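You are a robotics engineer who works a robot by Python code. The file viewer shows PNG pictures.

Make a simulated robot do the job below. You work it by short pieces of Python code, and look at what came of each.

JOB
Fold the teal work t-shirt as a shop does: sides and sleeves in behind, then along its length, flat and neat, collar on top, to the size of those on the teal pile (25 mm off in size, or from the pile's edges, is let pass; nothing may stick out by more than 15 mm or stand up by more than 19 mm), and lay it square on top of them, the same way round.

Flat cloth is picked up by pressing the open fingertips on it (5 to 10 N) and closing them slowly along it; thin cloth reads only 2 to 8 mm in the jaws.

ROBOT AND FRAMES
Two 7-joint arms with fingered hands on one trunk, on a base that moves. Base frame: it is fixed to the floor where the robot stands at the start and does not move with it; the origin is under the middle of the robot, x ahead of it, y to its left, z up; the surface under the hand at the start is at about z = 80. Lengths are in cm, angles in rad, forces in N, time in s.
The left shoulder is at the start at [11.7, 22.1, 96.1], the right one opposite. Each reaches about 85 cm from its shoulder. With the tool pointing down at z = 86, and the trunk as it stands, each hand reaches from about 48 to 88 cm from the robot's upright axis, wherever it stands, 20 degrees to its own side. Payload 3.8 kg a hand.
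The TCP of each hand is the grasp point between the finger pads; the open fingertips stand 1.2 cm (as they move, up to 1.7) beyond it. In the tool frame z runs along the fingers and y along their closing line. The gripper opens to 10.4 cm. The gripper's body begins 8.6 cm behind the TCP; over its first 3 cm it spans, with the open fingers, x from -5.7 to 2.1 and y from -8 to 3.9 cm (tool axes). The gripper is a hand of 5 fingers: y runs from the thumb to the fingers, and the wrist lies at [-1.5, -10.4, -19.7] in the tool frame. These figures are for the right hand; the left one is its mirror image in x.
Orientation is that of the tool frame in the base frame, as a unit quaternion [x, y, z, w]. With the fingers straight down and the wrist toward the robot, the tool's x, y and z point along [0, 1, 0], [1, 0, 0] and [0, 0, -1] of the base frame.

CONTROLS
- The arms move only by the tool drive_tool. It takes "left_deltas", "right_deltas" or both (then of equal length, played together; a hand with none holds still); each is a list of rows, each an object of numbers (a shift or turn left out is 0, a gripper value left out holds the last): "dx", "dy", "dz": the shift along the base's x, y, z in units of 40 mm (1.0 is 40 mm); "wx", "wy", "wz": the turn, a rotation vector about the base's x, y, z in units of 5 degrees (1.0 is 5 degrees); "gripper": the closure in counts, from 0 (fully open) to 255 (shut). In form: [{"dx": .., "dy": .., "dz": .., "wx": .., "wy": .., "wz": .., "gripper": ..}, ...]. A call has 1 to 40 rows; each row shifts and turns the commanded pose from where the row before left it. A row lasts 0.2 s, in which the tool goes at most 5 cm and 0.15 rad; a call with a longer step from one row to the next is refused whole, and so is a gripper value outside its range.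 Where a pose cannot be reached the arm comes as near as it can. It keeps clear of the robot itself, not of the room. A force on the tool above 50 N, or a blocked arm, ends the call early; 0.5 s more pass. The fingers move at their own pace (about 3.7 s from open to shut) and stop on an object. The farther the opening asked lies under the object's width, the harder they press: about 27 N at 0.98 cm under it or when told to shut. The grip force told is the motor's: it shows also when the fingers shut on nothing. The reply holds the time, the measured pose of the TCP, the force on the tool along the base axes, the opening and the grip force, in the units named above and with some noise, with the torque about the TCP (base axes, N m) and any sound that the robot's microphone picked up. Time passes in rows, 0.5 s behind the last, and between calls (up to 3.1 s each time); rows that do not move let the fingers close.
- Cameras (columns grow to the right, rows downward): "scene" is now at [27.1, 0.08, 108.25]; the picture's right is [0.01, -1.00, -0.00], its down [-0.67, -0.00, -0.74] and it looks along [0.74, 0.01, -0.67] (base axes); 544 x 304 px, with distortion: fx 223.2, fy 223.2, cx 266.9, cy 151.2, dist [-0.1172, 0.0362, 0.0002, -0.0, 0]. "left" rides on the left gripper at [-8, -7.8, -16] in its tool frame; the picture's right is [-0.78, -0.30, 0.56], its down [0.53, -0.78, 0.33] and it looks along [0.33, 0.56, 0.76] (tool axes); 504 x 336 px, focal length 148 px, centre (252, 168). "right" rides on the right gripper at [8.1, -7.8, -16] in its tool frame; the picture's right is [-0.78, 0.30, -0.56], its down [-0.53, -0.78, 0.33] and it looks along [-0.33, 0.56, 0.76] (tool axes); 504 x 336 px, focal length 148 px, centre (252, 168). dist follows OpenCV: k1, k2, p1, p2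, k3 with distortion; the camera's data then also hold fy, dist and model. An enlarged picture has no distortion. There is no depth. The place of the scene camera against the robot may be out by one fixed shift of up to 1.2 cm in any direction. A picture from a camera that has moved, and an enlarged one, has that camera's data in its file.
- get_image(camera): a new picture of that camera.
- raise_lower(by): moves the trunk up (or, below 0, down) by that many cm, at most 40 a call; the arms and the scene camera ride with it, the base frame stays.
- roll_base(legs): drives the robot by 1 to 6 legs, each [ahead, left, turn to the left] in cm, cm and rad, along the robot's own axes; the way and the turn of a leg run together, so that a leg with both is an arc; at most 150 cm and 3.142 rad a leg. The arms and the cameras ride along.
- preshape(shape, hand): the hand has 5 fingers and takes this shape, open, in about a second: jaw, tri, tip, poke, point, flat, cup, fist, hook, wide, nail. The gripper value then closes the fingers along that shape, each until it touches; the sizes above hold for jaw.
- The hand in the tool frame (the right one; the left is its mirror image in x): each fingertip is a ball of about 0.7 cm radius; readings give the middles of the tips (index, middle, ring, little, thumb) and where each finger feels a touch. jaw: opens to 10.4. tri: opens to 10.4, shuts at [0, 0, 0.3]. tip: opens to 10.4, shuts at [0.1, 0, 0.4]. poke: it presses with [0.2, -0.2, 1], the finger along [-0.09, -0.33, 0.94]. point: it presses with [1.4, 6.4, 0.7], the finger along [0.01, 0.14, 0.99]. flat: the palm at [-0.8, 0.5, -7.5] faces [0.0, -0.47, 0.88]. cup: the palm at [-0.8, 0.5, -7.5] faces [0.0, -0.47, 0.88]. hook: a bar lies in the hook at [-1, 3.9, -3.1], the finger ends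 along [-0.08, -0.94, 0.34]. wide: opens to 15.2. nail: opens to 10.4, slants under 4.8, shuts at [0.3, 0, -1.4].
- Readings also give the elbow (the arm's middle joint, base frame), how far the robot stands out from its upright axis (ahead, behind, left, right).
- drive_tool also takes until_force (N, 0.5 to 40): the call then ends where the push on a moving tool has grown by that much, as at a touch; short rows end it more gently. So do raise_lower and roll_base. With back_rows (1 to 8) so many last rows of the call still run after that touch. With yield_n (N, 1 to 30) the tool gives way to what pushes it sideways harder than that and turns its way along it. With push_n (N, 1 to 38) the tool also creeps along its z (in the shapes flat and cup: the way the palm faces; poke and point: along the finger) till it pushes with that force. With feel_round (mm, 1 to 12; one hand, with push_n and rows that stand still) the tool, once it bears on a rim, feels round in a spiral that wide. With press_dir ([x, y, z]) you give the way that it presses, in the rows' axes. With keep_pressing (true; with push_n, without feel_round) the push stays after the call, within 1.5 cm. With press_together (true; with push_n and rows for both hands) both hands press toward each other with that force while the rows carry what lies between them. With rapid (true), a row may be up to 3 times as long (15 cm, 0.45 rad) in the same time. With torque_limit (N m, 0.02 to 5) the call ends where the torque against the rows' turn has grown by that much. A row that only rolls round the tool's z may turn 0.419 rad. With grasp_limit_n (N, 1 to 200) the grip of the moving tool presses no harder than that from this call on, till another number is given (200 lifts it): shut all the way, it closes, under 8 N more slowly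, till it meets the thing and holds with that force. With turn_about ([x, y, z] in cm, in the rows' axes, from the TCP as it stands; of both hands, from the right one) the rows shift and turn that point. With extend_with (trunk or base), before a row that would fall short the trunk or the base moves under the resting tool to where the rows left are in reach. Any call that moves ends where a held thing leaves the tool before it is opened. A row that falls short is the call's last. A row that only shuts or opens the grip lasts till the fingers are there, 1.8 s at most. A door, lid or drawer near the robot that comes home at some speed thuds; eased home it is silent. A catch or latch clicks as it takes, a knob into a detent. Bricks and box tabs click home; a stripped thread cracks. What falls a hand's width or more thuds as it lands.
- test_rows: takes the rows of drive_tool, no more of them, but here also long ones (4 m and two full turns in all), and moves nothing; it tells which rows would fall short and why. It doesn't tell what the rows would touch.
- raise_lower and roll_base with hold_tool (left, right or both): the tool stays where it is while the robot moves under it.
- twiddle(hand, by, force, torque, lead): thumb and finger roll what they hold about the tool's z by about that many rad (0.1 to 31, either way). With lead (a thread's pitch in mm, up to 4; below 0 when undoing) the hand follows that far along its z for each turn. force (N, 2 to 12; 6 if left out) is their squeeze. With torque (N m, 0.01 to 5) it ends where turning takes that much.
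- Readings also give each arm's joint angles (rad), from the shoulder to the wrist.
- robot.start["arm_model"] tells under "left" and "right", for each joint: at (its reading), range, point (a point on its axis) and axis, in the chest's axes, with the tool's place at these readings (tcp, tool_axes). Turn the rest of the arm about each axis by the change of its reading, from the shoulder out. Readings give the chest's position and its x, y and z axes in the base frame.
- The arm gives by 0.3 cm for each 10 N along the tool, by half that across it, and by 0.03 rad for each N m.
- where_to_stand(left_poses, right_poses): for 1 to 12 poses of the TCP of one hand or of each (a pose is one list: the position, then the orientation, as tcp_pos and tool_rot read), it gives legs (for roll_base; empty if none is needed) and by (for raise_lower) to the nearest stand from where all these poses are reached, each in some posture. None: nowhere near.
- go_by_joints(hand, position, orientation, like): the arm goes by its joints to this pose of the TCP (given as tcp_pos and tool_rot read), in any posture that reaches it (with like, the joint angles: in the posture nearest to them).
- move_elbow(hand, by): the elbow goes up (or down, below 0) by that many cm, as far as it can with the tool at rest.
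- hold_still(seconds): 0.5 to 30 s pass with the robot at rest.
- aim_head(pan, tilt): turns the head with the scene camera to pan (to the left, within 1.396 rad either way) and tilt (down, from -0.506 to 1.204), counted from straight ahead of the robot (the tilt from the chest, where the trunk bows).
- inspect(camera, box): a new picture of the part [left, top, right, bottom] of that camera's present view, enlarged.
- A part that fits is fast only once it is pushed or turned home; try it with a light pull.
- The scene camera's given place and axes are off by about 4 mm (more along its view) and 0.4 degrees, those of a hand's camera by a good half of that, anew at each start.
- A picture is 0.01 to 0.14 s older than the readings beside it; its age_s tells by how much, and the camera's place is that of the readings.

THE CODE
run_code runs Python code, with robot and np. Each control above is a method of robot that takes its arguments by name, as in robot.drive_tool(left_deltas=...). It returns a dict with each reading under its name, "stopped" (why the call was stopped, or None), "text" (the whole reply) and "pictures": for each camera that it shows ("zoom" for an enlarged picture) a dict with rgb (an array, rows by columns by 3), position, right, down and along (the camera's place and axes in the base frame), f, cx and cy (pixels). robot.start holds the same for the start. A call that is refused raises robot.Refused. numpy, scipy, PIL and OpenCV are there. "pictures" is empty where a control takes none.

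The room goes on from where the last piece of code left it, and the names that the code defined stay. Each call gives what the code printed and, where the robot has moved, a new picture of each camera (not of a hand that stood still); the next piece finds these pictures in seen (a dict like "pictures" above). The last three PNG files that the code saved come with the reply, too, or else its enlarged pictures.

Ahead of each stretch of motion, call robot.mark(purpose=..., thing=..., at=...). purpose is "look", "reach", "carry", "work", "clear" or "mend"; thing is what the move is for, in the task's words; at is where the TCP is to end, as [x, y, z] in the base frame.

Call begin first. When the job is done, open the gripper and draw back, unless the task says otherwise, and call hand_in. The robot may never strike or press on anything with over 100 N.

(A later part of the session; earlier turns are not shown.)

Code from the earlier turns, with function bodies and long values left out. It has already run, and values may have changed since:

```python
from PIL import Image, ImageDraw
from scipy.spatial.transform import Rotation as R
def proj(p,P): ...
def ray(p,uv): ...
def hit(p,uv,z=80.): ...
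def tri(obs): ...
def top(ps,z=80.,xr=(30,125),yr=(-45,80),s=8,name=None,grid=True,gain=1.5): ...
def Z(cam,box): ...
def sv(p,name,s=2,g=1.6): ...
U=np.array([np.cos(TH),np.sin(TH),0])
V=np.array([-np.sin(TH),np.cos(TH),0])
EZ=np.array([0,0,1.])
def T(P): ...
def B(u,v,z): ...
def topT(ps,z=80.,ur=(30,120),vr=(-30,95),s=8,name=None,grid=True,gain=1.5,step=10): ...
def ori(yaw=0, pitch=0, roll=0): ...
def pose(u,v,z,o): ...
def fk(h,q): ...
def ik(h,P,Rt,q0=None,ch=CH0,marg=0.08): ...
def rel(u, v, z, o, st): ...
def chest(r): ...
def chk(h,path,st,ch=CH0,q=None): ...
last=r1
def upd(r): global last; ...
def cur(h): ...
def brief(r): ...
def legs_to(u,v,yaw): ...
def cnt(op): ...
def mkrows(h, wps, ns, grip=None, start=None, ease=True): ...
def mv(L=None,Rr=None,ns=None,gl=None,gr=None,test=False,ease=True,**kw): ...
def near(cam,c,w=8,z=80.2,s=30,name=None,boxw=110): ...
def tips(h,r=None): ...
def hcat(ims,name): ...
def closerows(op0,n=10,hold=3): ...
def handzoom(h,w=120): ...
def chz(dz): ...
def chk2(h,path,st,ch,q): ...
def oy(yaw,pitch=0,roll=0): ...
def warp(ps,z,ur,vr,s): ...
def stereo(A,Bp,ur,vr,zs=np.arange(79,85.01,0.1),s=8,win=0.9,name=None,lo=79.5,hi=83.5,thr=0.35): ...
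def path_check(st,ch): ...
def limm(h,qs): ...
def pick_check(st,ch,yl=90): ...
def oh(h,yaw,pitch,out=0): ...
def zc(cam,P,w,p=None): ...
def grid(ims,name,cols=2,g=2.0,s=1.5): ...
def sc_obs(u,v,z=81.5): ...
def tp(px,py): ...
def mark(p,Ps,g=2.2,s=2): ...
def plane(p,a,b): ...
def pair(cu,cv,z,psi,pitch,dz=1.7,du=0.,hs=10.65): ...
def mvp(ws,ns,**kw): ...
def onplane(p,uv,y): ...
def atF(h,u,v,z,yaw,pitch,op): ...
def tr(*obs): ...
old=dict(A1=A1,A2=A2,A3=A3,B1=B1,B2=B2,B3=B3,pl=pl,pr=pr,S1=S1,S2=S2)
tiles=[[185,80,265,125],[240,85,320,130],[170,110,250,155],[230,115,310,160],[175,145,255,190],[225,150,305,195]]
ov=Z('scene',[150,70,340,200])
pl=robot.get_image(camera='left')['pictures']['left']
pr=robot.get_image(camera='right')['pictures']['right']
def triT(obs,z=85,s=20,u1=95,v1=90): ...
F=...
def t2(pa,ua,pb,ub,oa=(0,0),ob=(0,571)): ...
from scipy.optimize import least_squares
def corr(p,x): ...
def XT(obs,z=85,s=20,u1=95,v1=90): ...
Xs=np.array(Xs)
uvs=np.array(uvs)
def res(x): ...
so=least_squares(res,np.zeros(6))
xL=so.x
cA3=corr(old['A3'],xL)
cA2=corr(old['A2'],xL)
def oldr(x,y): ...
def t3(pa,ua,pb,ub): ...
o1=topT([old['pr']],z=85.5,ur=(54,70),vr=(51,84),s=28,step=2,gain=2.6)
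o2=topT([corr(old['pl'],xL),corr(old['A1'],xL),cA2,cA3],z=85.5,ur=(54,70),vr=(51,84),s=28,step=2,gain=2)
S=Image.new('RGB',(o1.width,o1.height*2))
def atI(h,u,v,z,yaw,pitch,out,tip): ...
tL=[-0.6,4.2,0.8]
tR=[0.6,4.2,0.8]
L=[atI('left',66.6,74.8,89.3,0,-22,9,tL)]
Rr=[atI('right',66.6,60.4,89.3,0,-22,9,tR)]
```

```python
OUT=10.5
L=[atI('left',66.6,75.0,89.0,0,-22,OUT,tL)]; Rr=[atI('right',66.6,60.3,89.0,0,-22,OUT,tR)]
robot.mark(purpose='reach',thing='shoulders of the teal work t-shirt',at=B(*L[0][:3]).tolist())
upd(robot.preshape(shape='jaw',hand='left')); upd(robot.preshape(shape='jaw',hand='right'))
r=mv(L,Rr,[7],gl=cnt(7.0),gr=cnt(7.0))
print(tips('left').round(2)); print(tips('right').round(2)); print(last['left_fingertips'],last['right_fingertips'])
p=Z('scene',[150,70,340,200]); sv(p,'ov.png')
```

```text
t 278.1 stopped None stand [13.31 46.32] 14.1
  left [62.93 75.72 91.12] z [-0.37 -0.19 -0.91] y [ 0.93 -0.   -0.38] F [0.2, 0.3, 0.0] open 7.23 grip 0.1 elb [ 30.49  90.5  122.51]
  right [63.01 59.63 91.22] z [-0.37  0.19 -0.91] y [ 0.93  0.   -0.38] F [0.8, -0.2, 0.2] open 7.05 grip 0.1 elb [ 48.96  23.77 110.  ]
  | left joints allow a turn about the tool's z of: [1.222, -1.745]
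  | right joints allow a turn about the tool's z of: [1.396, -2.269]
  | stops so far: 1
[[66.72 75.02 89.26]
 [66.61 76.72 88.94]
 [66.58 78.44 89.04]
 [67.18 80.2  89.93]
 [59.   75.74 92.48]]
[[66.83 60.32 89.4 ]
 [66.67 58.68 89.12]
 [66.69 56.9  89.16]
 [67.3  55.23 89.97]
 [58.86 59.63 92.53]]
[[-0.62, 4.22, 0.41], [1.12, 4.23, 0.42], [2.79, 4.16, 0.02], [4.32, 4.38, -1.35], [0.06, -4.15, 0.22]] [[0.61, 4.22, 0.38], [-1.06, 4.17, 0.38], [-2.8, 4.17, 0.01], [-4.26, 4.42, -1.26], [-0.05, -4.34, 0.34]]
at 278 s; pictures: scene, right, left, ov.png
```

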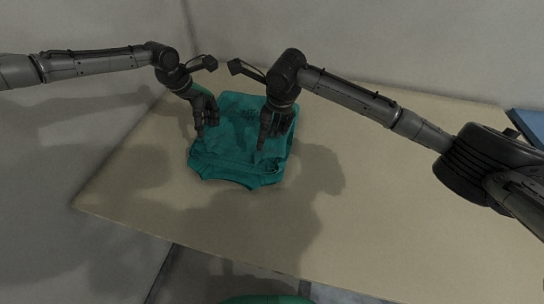

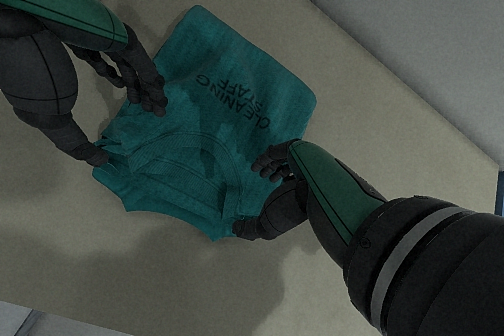

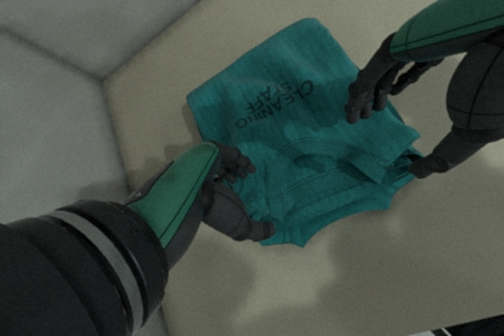

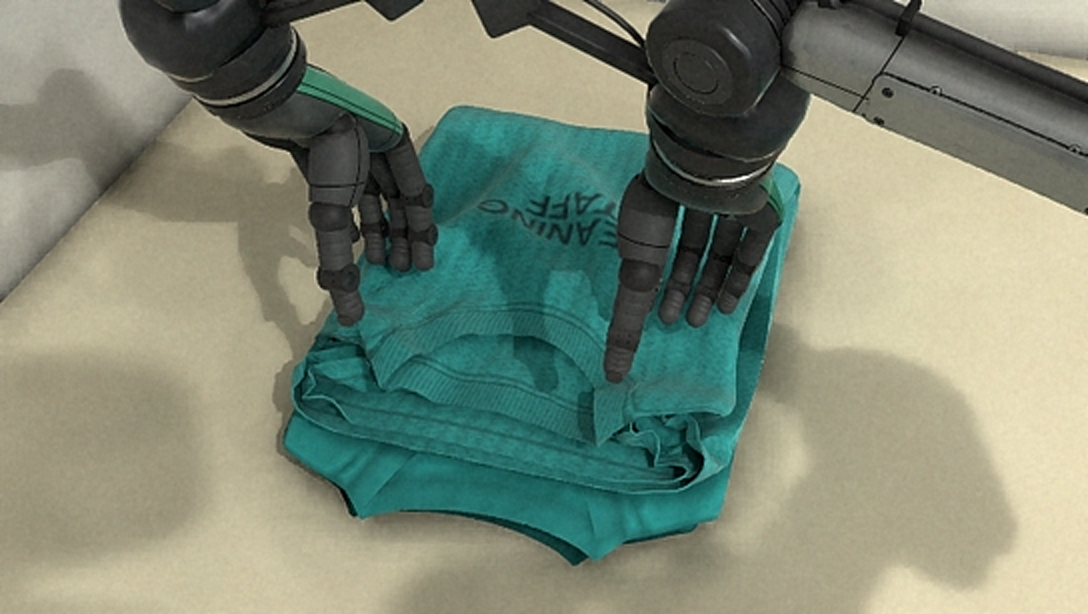

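```python
def shift(dl,dr,n,**kw):
    a={}
    for h,d in (('left',dl),('right',dr)):
        if d is not None:
            D=(d[0]*U+d[1]*V+d[2]*EZ)/4/n
            a[h+'_deltas']=[dict(dx=float(D[0]),dy=float(D[1]),dz=float(D[2]))]*n
    r=upd(robot.drive_tool(**a,**kw)); brief(r); return r
robot.mark(purpose='reach',thing='shoulders of the teal work t-shirt',at=B(62.9,75.7,87.5).tolist())
r=shift((0,0,-3.7),(0,0,-3.9),9,until_force=3)
print(tips('left').round(2)); print(tips('right').round(2)); print([ (k,v) for k,v in r.items() if 'touch' in k])
p=Z('scene',[170,110,310,195]); sv(p,'ov.png')
```

```text
t 280.3 stopped None stand [13.31 46.32] 14.1
  left [62.9  75.8  87.51] z [-0.37 -0.19 -0.91] y [ 0.93 -0.   -0.38] F [0.0, -0.1, 0.8] open 7.23 grip 0.1 elb [ 30.9   90.08 120.69]
  right [62.99 59.61 87.32] z [-0.37  0.18 -0.91] y [ 0.93  0.01 -0.38] F [1.0, -0.2, 1.0] open 7.02 grip 0.1 elb [ 48.28  23.92 108.5 ]
  | left joints allow a turn about the tool's z of: [1.047, -1.745]
  | right joints allow a turn about the tool's z of: [1.222, -2.094]
  | stops so far: 1
[[66.71 75.12 85.66]
 [66.59 76.82 85.35]
 [66.56 78.54 85.45]
 [67.16 80.3  86.35]
 [58.97 75.82 88.86]]
[[66.8  60.3  85.49]
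 [66.64 58.66 85.22]
 [66.67 56.88 85.26]
 [67.28 55.21 86.06]
 [58.84 59.59 88.64]]
[]
at 281 s; pictures: scene, right, left, ov.png
```

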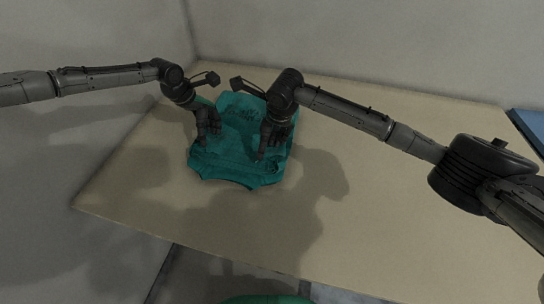

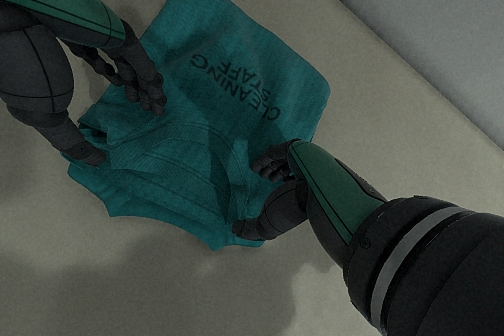

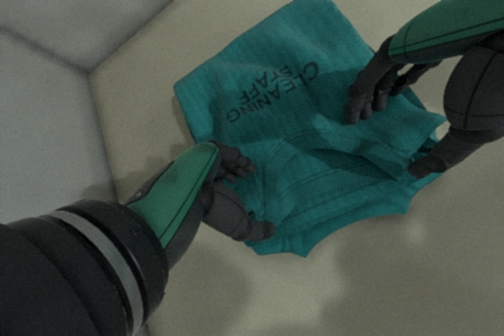

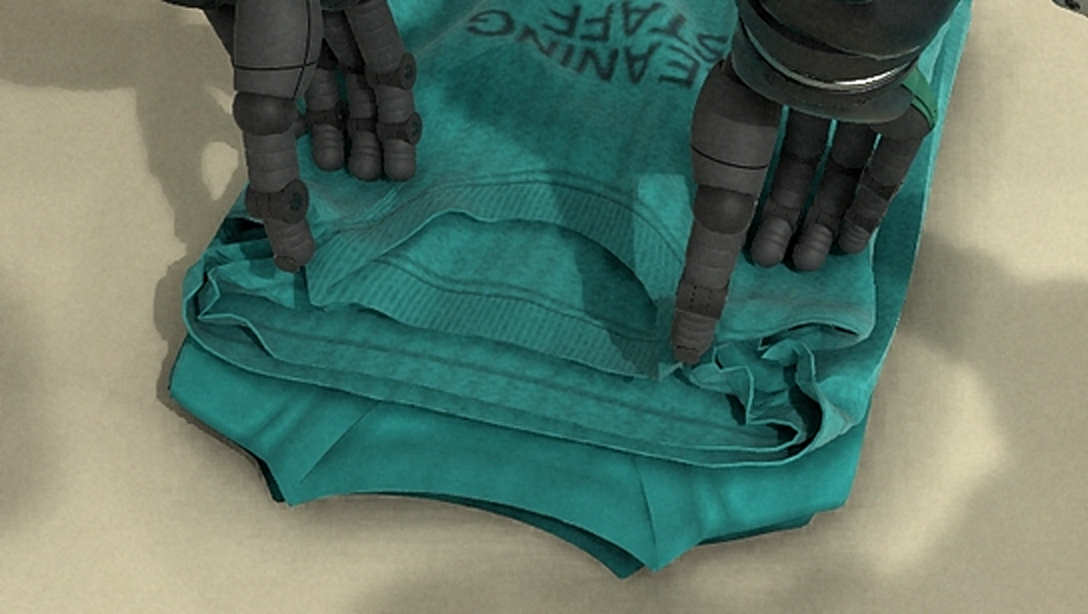

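```python
def top2(name='a.png',z=85,ur=(50,93),vr=(49,87)):
    o=Z('scene',[150,70,340,200]); sc=[Z('scene',b) for b in tiles]
    q=robot.get_image(camera='right')['pictures']['right']
    a=topT([o]+sc,z=z,ur=ur,vr=vr,s=20,step=2,gain=1.8); b=topT([q],z=z,ur=ur,vr=vr,s=20,step=2,gain=2.4)
    S=Image.new('RGB',(a.width*2,a.height)); S.paste(a,(0,0)); S.paste(b,(a.width,0)); S.save(name); return [o]+sc,q
def wp(h,du,dv,dz,o=None):
    p,o0=cur(h); t=T(p); return (t[0]+du,t[1]+dv,t[2]+dz,o if o is not None else o0)
robot.mark(purpose='work',thing='draw the chest of the teal work t-shirt straight',at=B(58,76,87.3).tolist())
r=mv([wp('left',0,0,-0.15),wp('left',-2.0,0.4,-0.15)],[wp('right',0,0,-0.15),wp('right',-2.0,0,-0.15)],[1,6])
p=Z('scene',[170,110,310,195]); sv(p,'ov.png'); _=top2()
```

```text
t 282.6 stopped None stand [13.31 46.32] 14.1
  left [61.01 76.15 87.38] z [-0.37 -0.19 -0.91] y [ 0.93 -0.   -0.38] F [0.3, -0.3, 0.3] open 7.2 grip 0.1 elb [ 29.46  91.36 121.  ]
  right [60.97 59.6  87.21] z [-0.37  0.18 -0.91] y [ 0.93  0.01 -0.38] F [1.0, -0.2, 0.6] open 7.05 grip 0.0 elb [ 48.05  23.24 107.99]
  | left joints allow a turn about the tool's z of: [1.222, -1.92]
  | right joints allow a turn about the tool's z of: [1.396, -2.269]
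  | stops so far: 1
at 287 s; pictures: scene, right, left, ov.png, a.png
```

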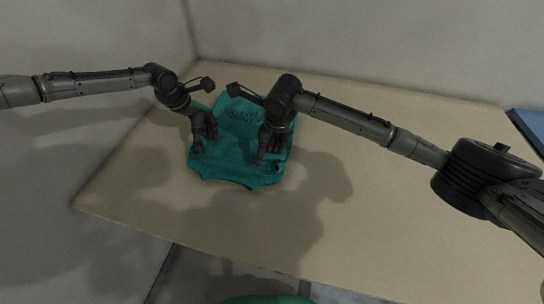

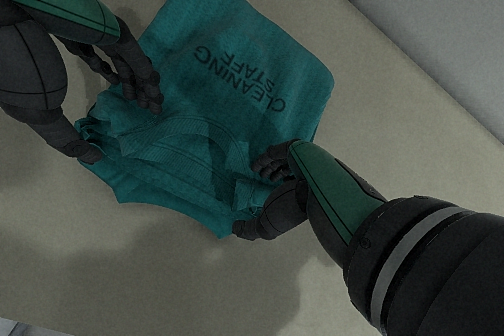

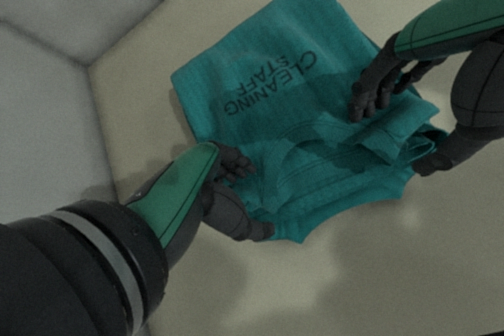

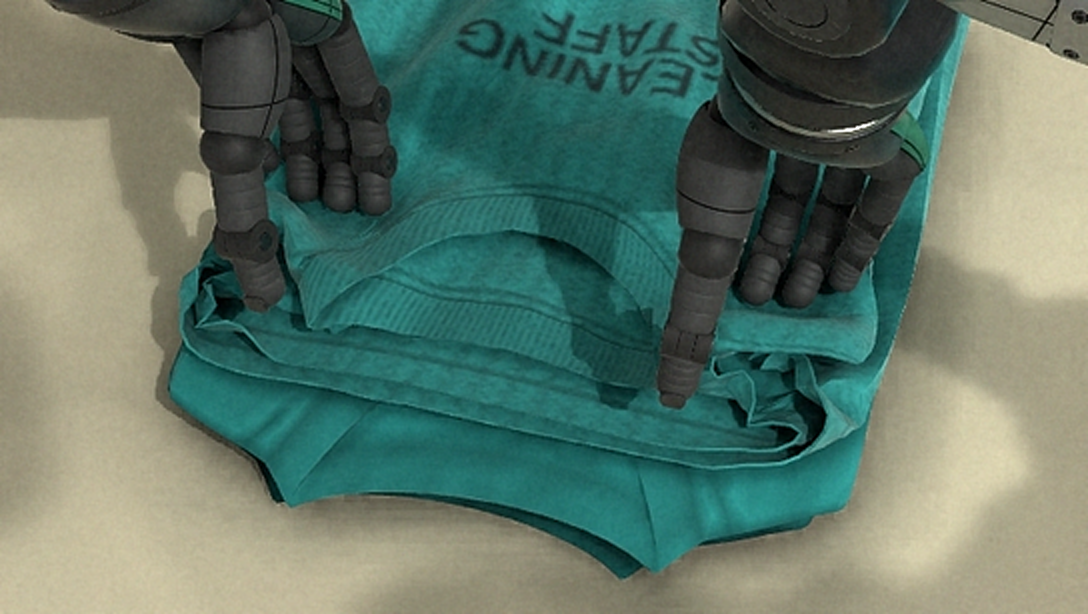

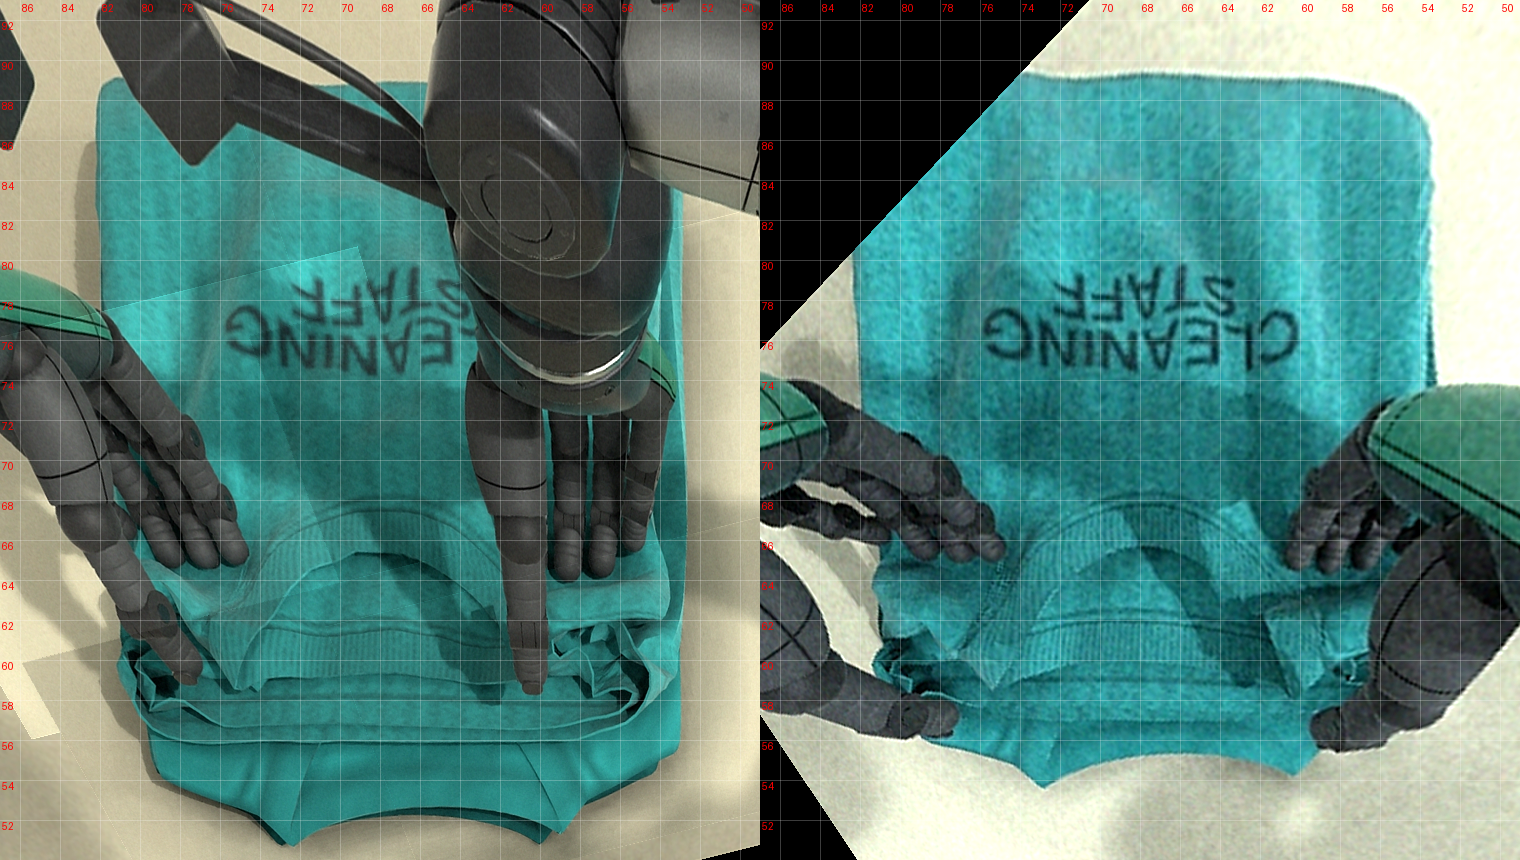

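```python
def closeups():
    pr=robot.get_image(camera='right')['pictures']['right']; pl=robot.get_image(camera='left')['pictures']['left']
    a1=zc('right',(61,58,86),90,pr); a2=zc('left',(61,58,86),90,pl); a3=zc('scene',(60,57.5,86),50)
    b1=zc('right',(61,77.5,86),90,pr); b2=zc('left',(61,77.5,86),90,pl); b3=zc('scene',(60,77.5,86),50)
    grid([a1,a2,a3],'a.png',cols=2,s=1.5,g=1.9); grid([b1,b2,b3],'b.png',cols=2,s=1.5,g=1.9); return a1,a2,a3,b1,b2,b3
a1,a2,a3,b1,b2,b3=closeups()
```

```text
at 287 s; pictures: a.png, b.png
```

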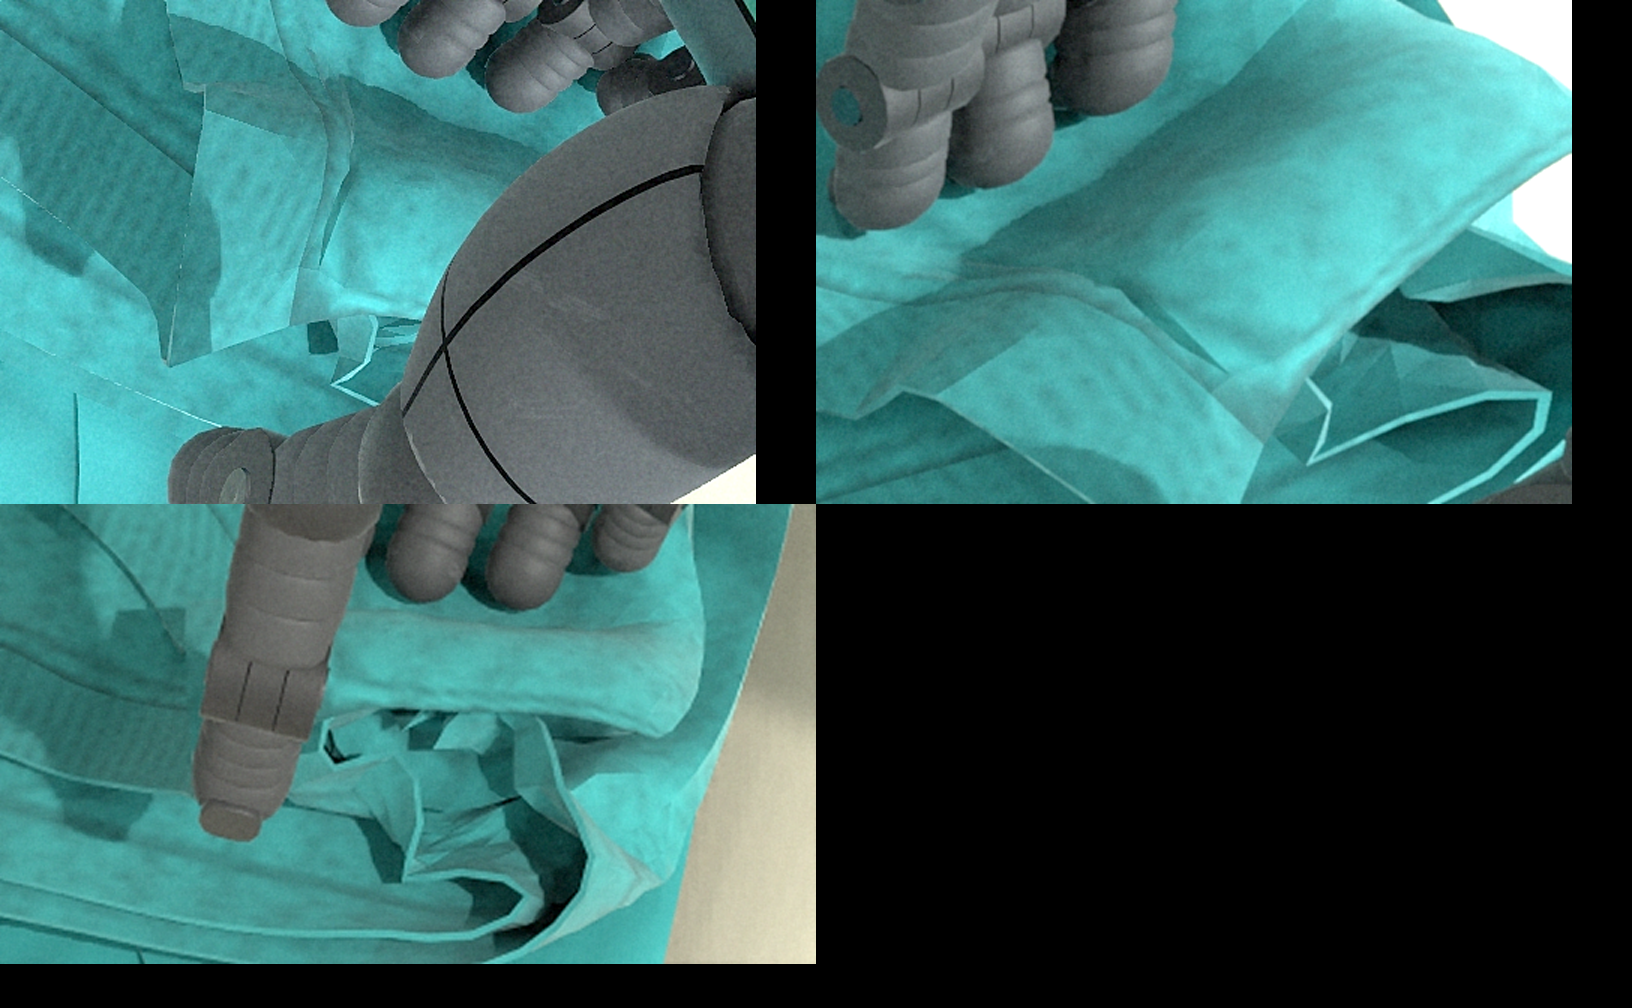

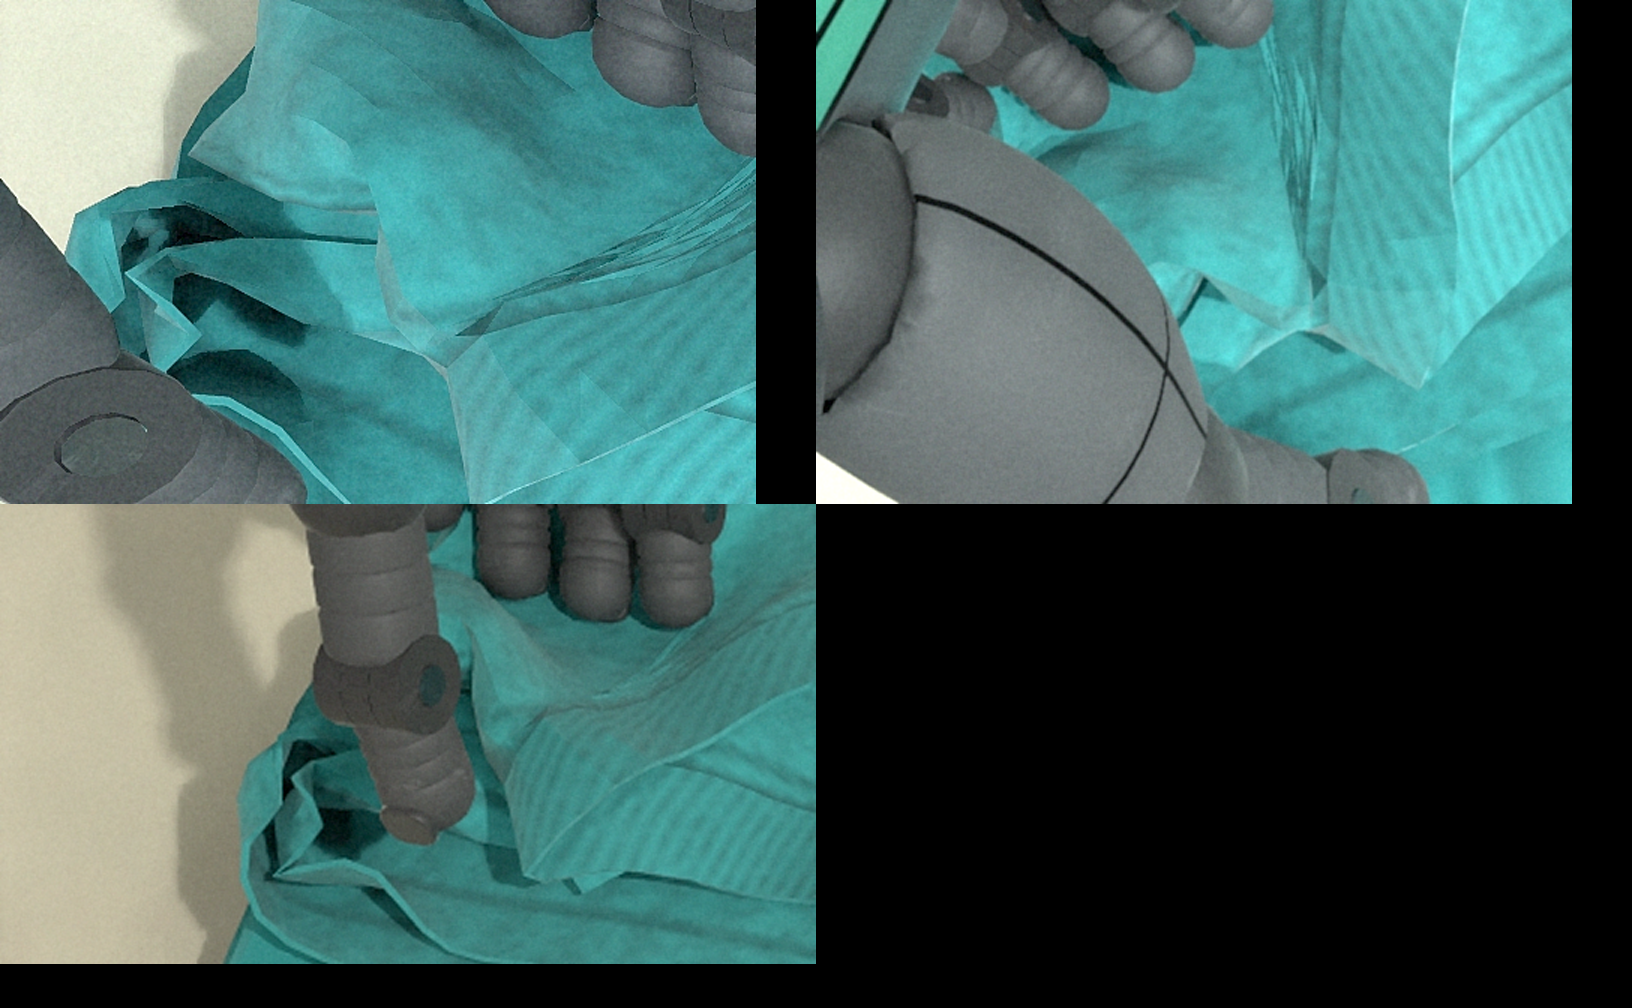

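```python
def atTh(h,u,v,z,yaw,pitch,out,op): return atI(h,u,v,z,yaw,pitch,out,[0,-(op+1.4)/2,0.3])
OP=4.6
L=[wp('left',0.3,0,3.2),atTh('left',54.8,75.0,88.0,0,38,12,OP)]; Rr=[wp('right',0.3,0,3.2),atTh('right',54.3,60.3,88.0,0,38,12,OP)]
print(L[-1][:3],Rr[-1][:3])
mv(L+[atTh('left',59.5,75,85.2,0,38,12,OP)],Rr+[atTh('right',59.3,60.5,85.1,0,38,12,OP)],[3,10,5],test=True)
```

```text
(np.float64(56.98), np.float64(75.06), np.float64(90.08)) (np.float64(56.48), np.float64(60.24), np.float64(90.08))
every row is in reach
left fingertips at the last pose, as now bent (base frame): [[81.0, 56.7, 89.6], [81.5, 58.3, 89.4], [82.0, 60.0, 89.4], [82.0, 61.8, 90.2], [74.7, 58.9, 84.4]]
right fingertips at the last pose, as now bent (base frame): [[77.7, 43.8, 89.5], [77.5, 42.2, 89.3], [77.1, 40.5, 89.3], [76.2, 38.9, 90.2], [71.0, 44.9, 84.3]]
at 287 s; pictures: scene
```

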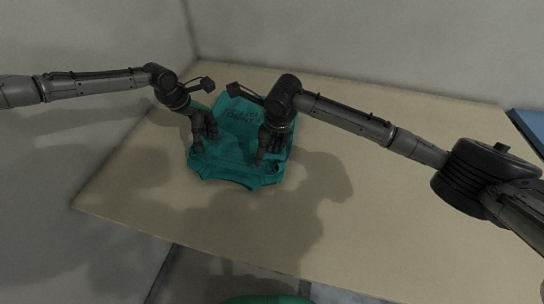

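```python
L=[wp('left',0.3,0,3.2),atTh('left',54.8,75.0,90.0,0,15,12,OP)]; Rr=[wp('right',0.3,0,3.2),atTh('right',54.3,60.3,90.0,0,15,12,OP)]
robot.mark(purpose='reach',thing='collar tips of the teal work t-shirt',at=B(*L[-1][:3]).tolist())
g=lambda i: cnt(7.0) if i<3 else cnt(OP)
r=mv(L,Rr,[3,7],gl=g,gr=g)
p=Z('scene',[170,110,310,195]); sv(p,'ov.png'); SCs,q=top2()
```

```text
t 289.4 stopped None stand [13.31 46.32] 14.1
  left [57.6  75.06 90.99] z [ 0.25 -0.21 -0.94] y [0.97 0.   0.26] F [-0.3, -0.1, -0.1] open 4.58 grip 0.1 elb [ 16.91  97.14 119.1 ]
  right [57.09 60.22 91.08] z [ 0.26  0.21 -0.94] y [ 0.96 -0.    0.26] F [-0.7, 0.2, 0.2] open 4.6 grip 0.0 elb [ 47.89  22.28 107.8 ]
  | left joints allow a turn about the tool's z of: [0.524, -2.443]
  | right joints allow a turn about the tool's z of: [1.222, -1.745]
  | stops so far: 1
at 289 s; pictures: scene, right, left, ov.png, a.png
```

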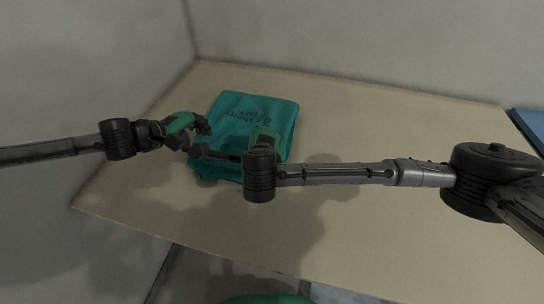

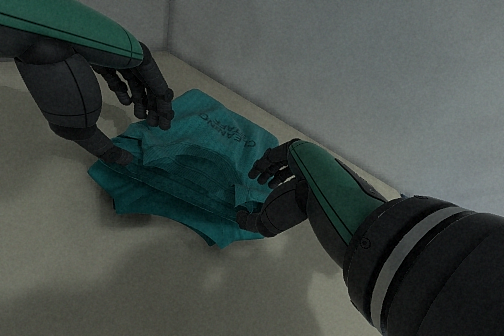

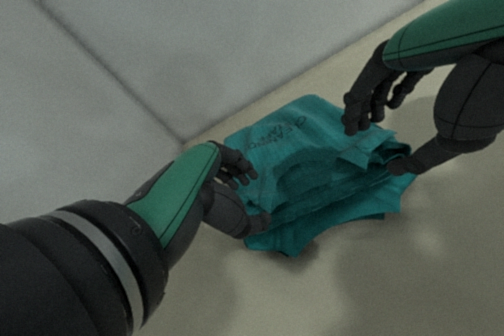

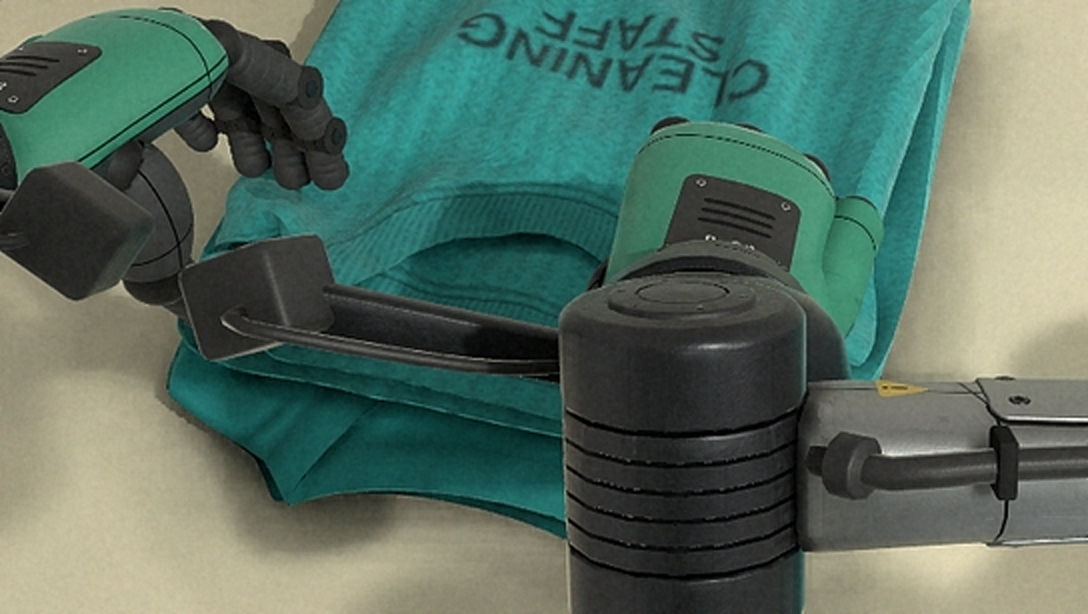

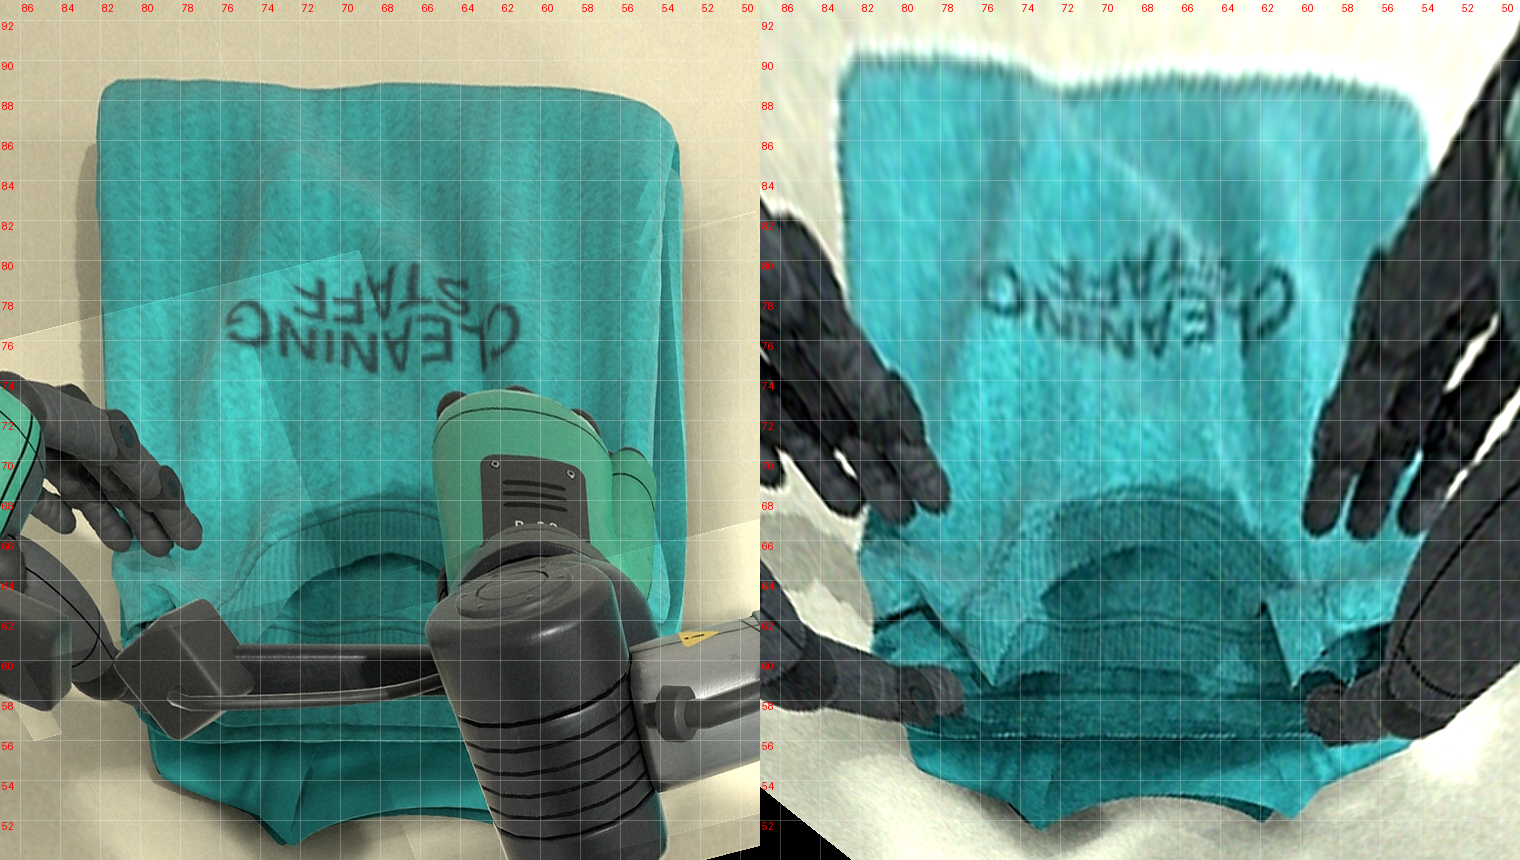

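```python
pr=robot.get_image(camera='right')['pictures']['right']; pl=robot.get_image(camera='left')['pictures']['left']
a1=zc('right',(59.5,60.5,86),70,pr); a2=corr(zc('left',(59.5,60,86),80,pl),xL)
b1=zc('right',(59.5,75.5,86),80,pr); b2=corr(zc('left',(59.5,75,86),70,pl),xL)
grid([a1,a2],'a.png',cols=2,s=1.8,g=1.9); grid([b1,b2],'b.png',cols=2,s=1.8,g=1.9)
```

```text
at 289 s; pictures: a.png, b.png
```

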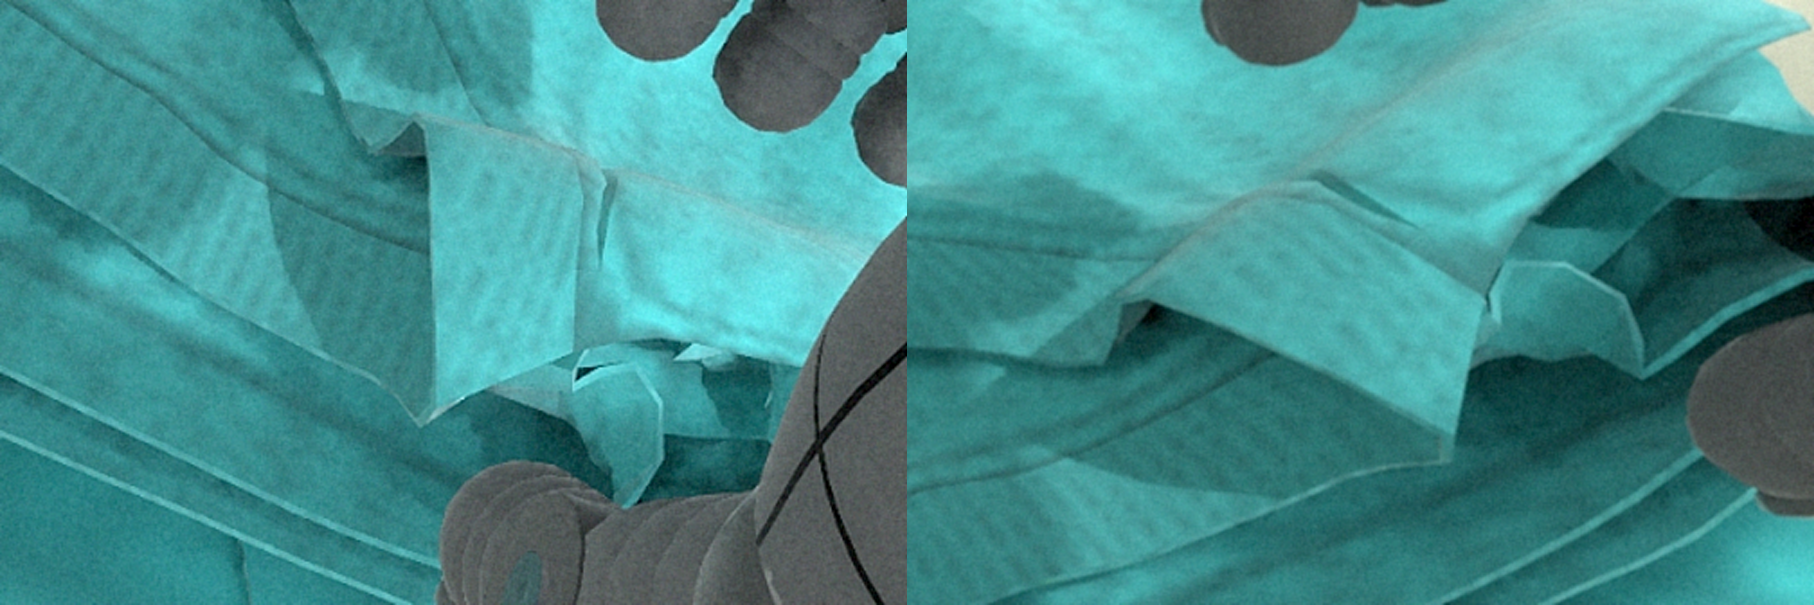

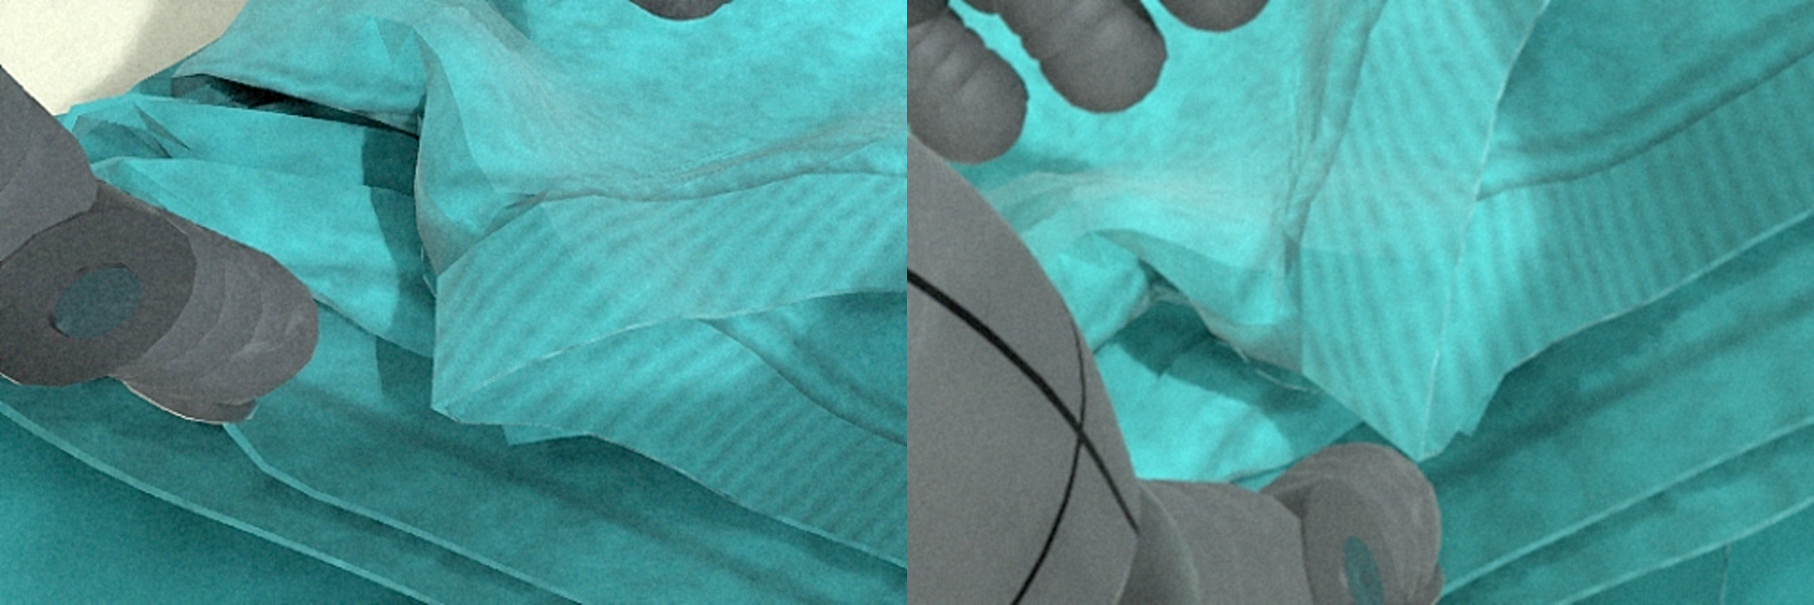

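```python
def tLR(pa,ua,pb,ub,s=1.8,ox=907): return t3(pa,np.array(ua)/s,pb,(np.array(ub)-[ox,0])/s)
print('R tip',tLR(a1,(422,425),a2,(1450,461)))
print('R seam',tLR(a1,(575,353),a2,(1486,298)))
print('R hump',tLR(a1,(420,122),a2,(1135,298)))
print('R zig',tLR(a1,(628,506),a2,(1641,376)))
print('R zig2',tLR(a1,(660,402),a2,(1622,298)))
print('L tip',tLR(b1,(432,405),b2,(1422,460)))
print('L seam',tLR(b1,(438,278),b2,(1304,372)))
print('L under',tLR(b1,(510,443),b2,(1472,433)))
print('L pleat',tLR(b1,(415,25),b2,(1100,232)))
# check of the pair on known points: own thumb balls and pile tips
print(tips('left')[4].round(1),tips('right')[4].round(1))
c1=zc('right',(53,59.5,81.6),40,pr); c2=corr(zc('left',(53,59.5,81.6),40,pl),xL); d1=zc('right',(52.8,74,81.6),40,pr); d2=corr(zc('left',(52.8,74,81.6),40,pl),xL)
grid([c1,c2,d1,d2],'a.png',cols=2,s=1.0,g=1.9)
```

```text
R tip (array([58.2, 60.4, 85.7]), [6.0, 5.9])
R seam (array([59.6, 59. , 86.5]), [5.7, 5.8])
R hump (array([62. , 61.9, 86.3]), [5.4, 5.2])
R zig (array([59.5, 57. , 83.8]), [0.7, 0.6])
R zig2 (array([59.1, 57.9, 86.5]), [6.6, 7.1])
L tip (array([58.4, 75. , 85.7]), [4.1, 4.1])
L seam (array([59.9, 76. , 86.1]), [4.5, 4.4])
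L under (array([59.2, 74.6, 84.5]), [4.5, 4.6])
L pleat (array([61.4, 77.4, 88.5]), [1.3, 1.3])
[54.6 75.  89.9] [54.2 60.3 90. ]
at 289 s; pictures: a.png
```

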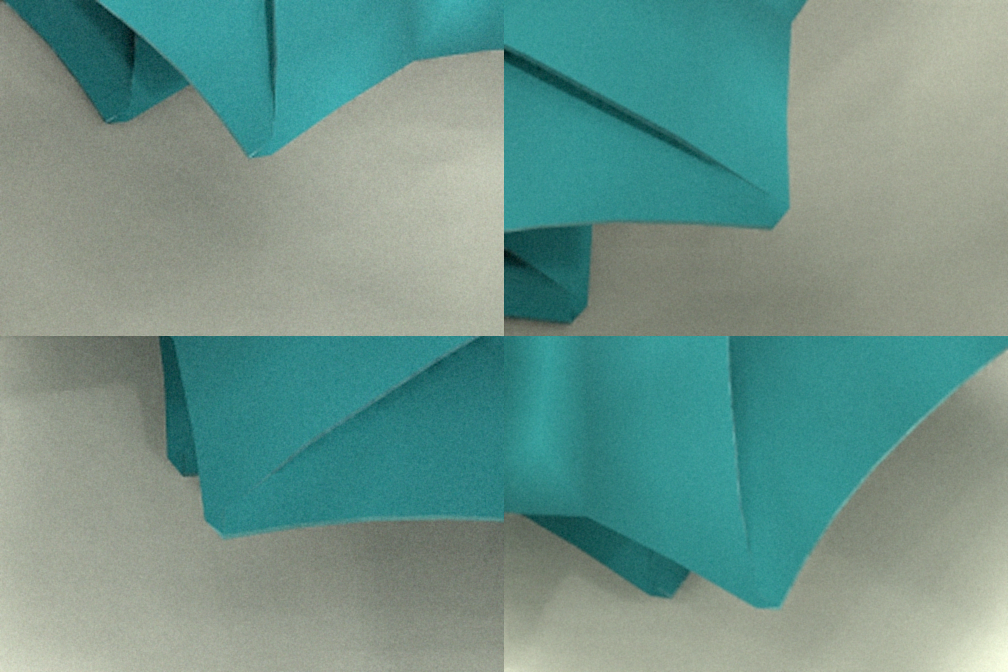

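```python
print(t3(c1,(250,157),c2,(772-504,228)),t3(c1,(110,122),c2,(572-504,322)),t3(d1,(225,538-336),d2,(778-504,607-336)))
# rays of each camera to the collar tips, crossed with the earlier heights
for nm,pa,ua in (('R tip by R',a1,(422/1.8,425/1.8)),('R tip by L',a2,((1450-907)/1.8,461/1.8)),('L tip by R',b1,(432/1.8,405/1.8)),('L tip by L',b2,((1422-907)/1.8,460/1.8))):
    print(nm,[T(hit(pa,np.array(ua),z)).round(1).tolist() for z in (85.3,85.8,86.3)])
```

```text
(array([53.4, 59.6, 81.4]), [14.7, 17.9]) (array([53.8, 61. , 79.7]), [13.8, 16.0]) (array([52.6, 74.1, 81.6]), [15.9, 13.7])
R tip by R [[58.3, 60.4, 85.3], [58.0, 60.5, 85.8], [57.7, 60.6, 86.3]]
R tip by L [[58.6, 60.2, 85.3], [58.3, 60.4, 85.8], [58.0, 60.7, 86.3]]
L tip by R [[58.5, 75.2, 85.3], [58.2, 74.9, 85.8], [57.9, 74.7, 86.3]]
L tip by L [[58.7, 75.1, 85.3], [58.4, 75.0, 85.8], [58.1, 74.8, 86.3]]
at 289 s; pictures: none, as the robot has not moved
```

```python
L=[atTh('left',56.2,75.1,87.2,0,36,12,OP),atTh('left',57.5,75.1,84.95,0,38,12,OP),atTh('left',58.3,75.1,84.55,0,38,12,OP)]
Rr=[atTh('right',56.0,60.3,87.2,0,36,12,OP),atTh('right',57.3,60.3,84.95,0,38,12,OP),atTh('right',58.15,60.3,84.5,0,38,12,OP)]
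mv(L,Rr,[5,4,3],test=True)
robot.mark(purpose='reach',thing='collar tips of the teal work t-shirt',at=B(*L[-1][:3]).tolist())
r=mv(L,Rr,[5,4,3])
print(tips('left').round(1)); print(tips('right').round(1))
def cu2(PR=(59.5,60.3,86),PL=(59.5,75.2,86),w=80):
    pr=robot.get_image(camera='right')['pictures']['right']; pl=robot.get_image(camera='left')['pictures']['left']
    a1=zc('right',PR,w,pr); a2=corr(zc('left',PR,w+15,pl),xL); b1=zc('right',PL,w+15,pr); b2=corr(zc('left',PL,w,pl),xL)
    grid([a1,a2],'a.png',cols=2,s=1.8,g=1.9); grid([b1,b2],'b.png',cols=2,s=1.8,g=1.9); return a1,a2,b1,b2
a1,a2,b1,b2=cu2()
```

```text
every row is in reach
left fingertips at the last pose, as now bent (base frame): [[78.9, 57.3, 88.3], [79.5, 58.9, 88.0], [80.0, 60.4, 88.0], [80.1, 62.3, 88.9], [74.4, 59.1, 84.5]]
right fingertips at the last pose, as now bent (base frame): [[75.6, 44.2, 88.2], [75.4, 42.5, 87.9], [75.1, 40.8, 88.0], [74.2, 39.2, 88.7], [70.8, 44.7, 84.4]]
t 292.3 stopped None stand [13.31 46.32] 14.1
  left [60.35 75.11 86.67] z [ 0.6  -0.21 -0.77] y [ 0.79 -0.01  0.61] F [-0.5, 0.0, 0.6] open 4.58 grip 0.2 elb [ 16.13  95.7  111.59]
  right [60.27 60.25 86.57] z [ 0.6   0.21 -0.77] y [0.79 0.   0.61] F [-1.5, 0.6, 0.7] open 4.6 grip 0.2 elb [ 46.79  24.17 105.69]
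  | left joints allow a turn about the tool's z of: [0.349, -2.967]
  | right joints allow a turn about the tool's z of: [1.92, -6.283]
  | stops so far: 1
[[62.9 74.4 88.3]
 [63.1 76.1 88. ]
 [63.2 77.7 88.1]
 [62.8 79.5 88.9]
 [58.  75.  84.5]]
[[62.8 60.9 88.2]
 [63.  59.3 88. ]
 [63.1 57.5 88. ]
 [62.7 55.8 88.8]
 [58.  60.3 84.5]]
at 293 s; pictures: scene, right, left, a.png, b.png
```

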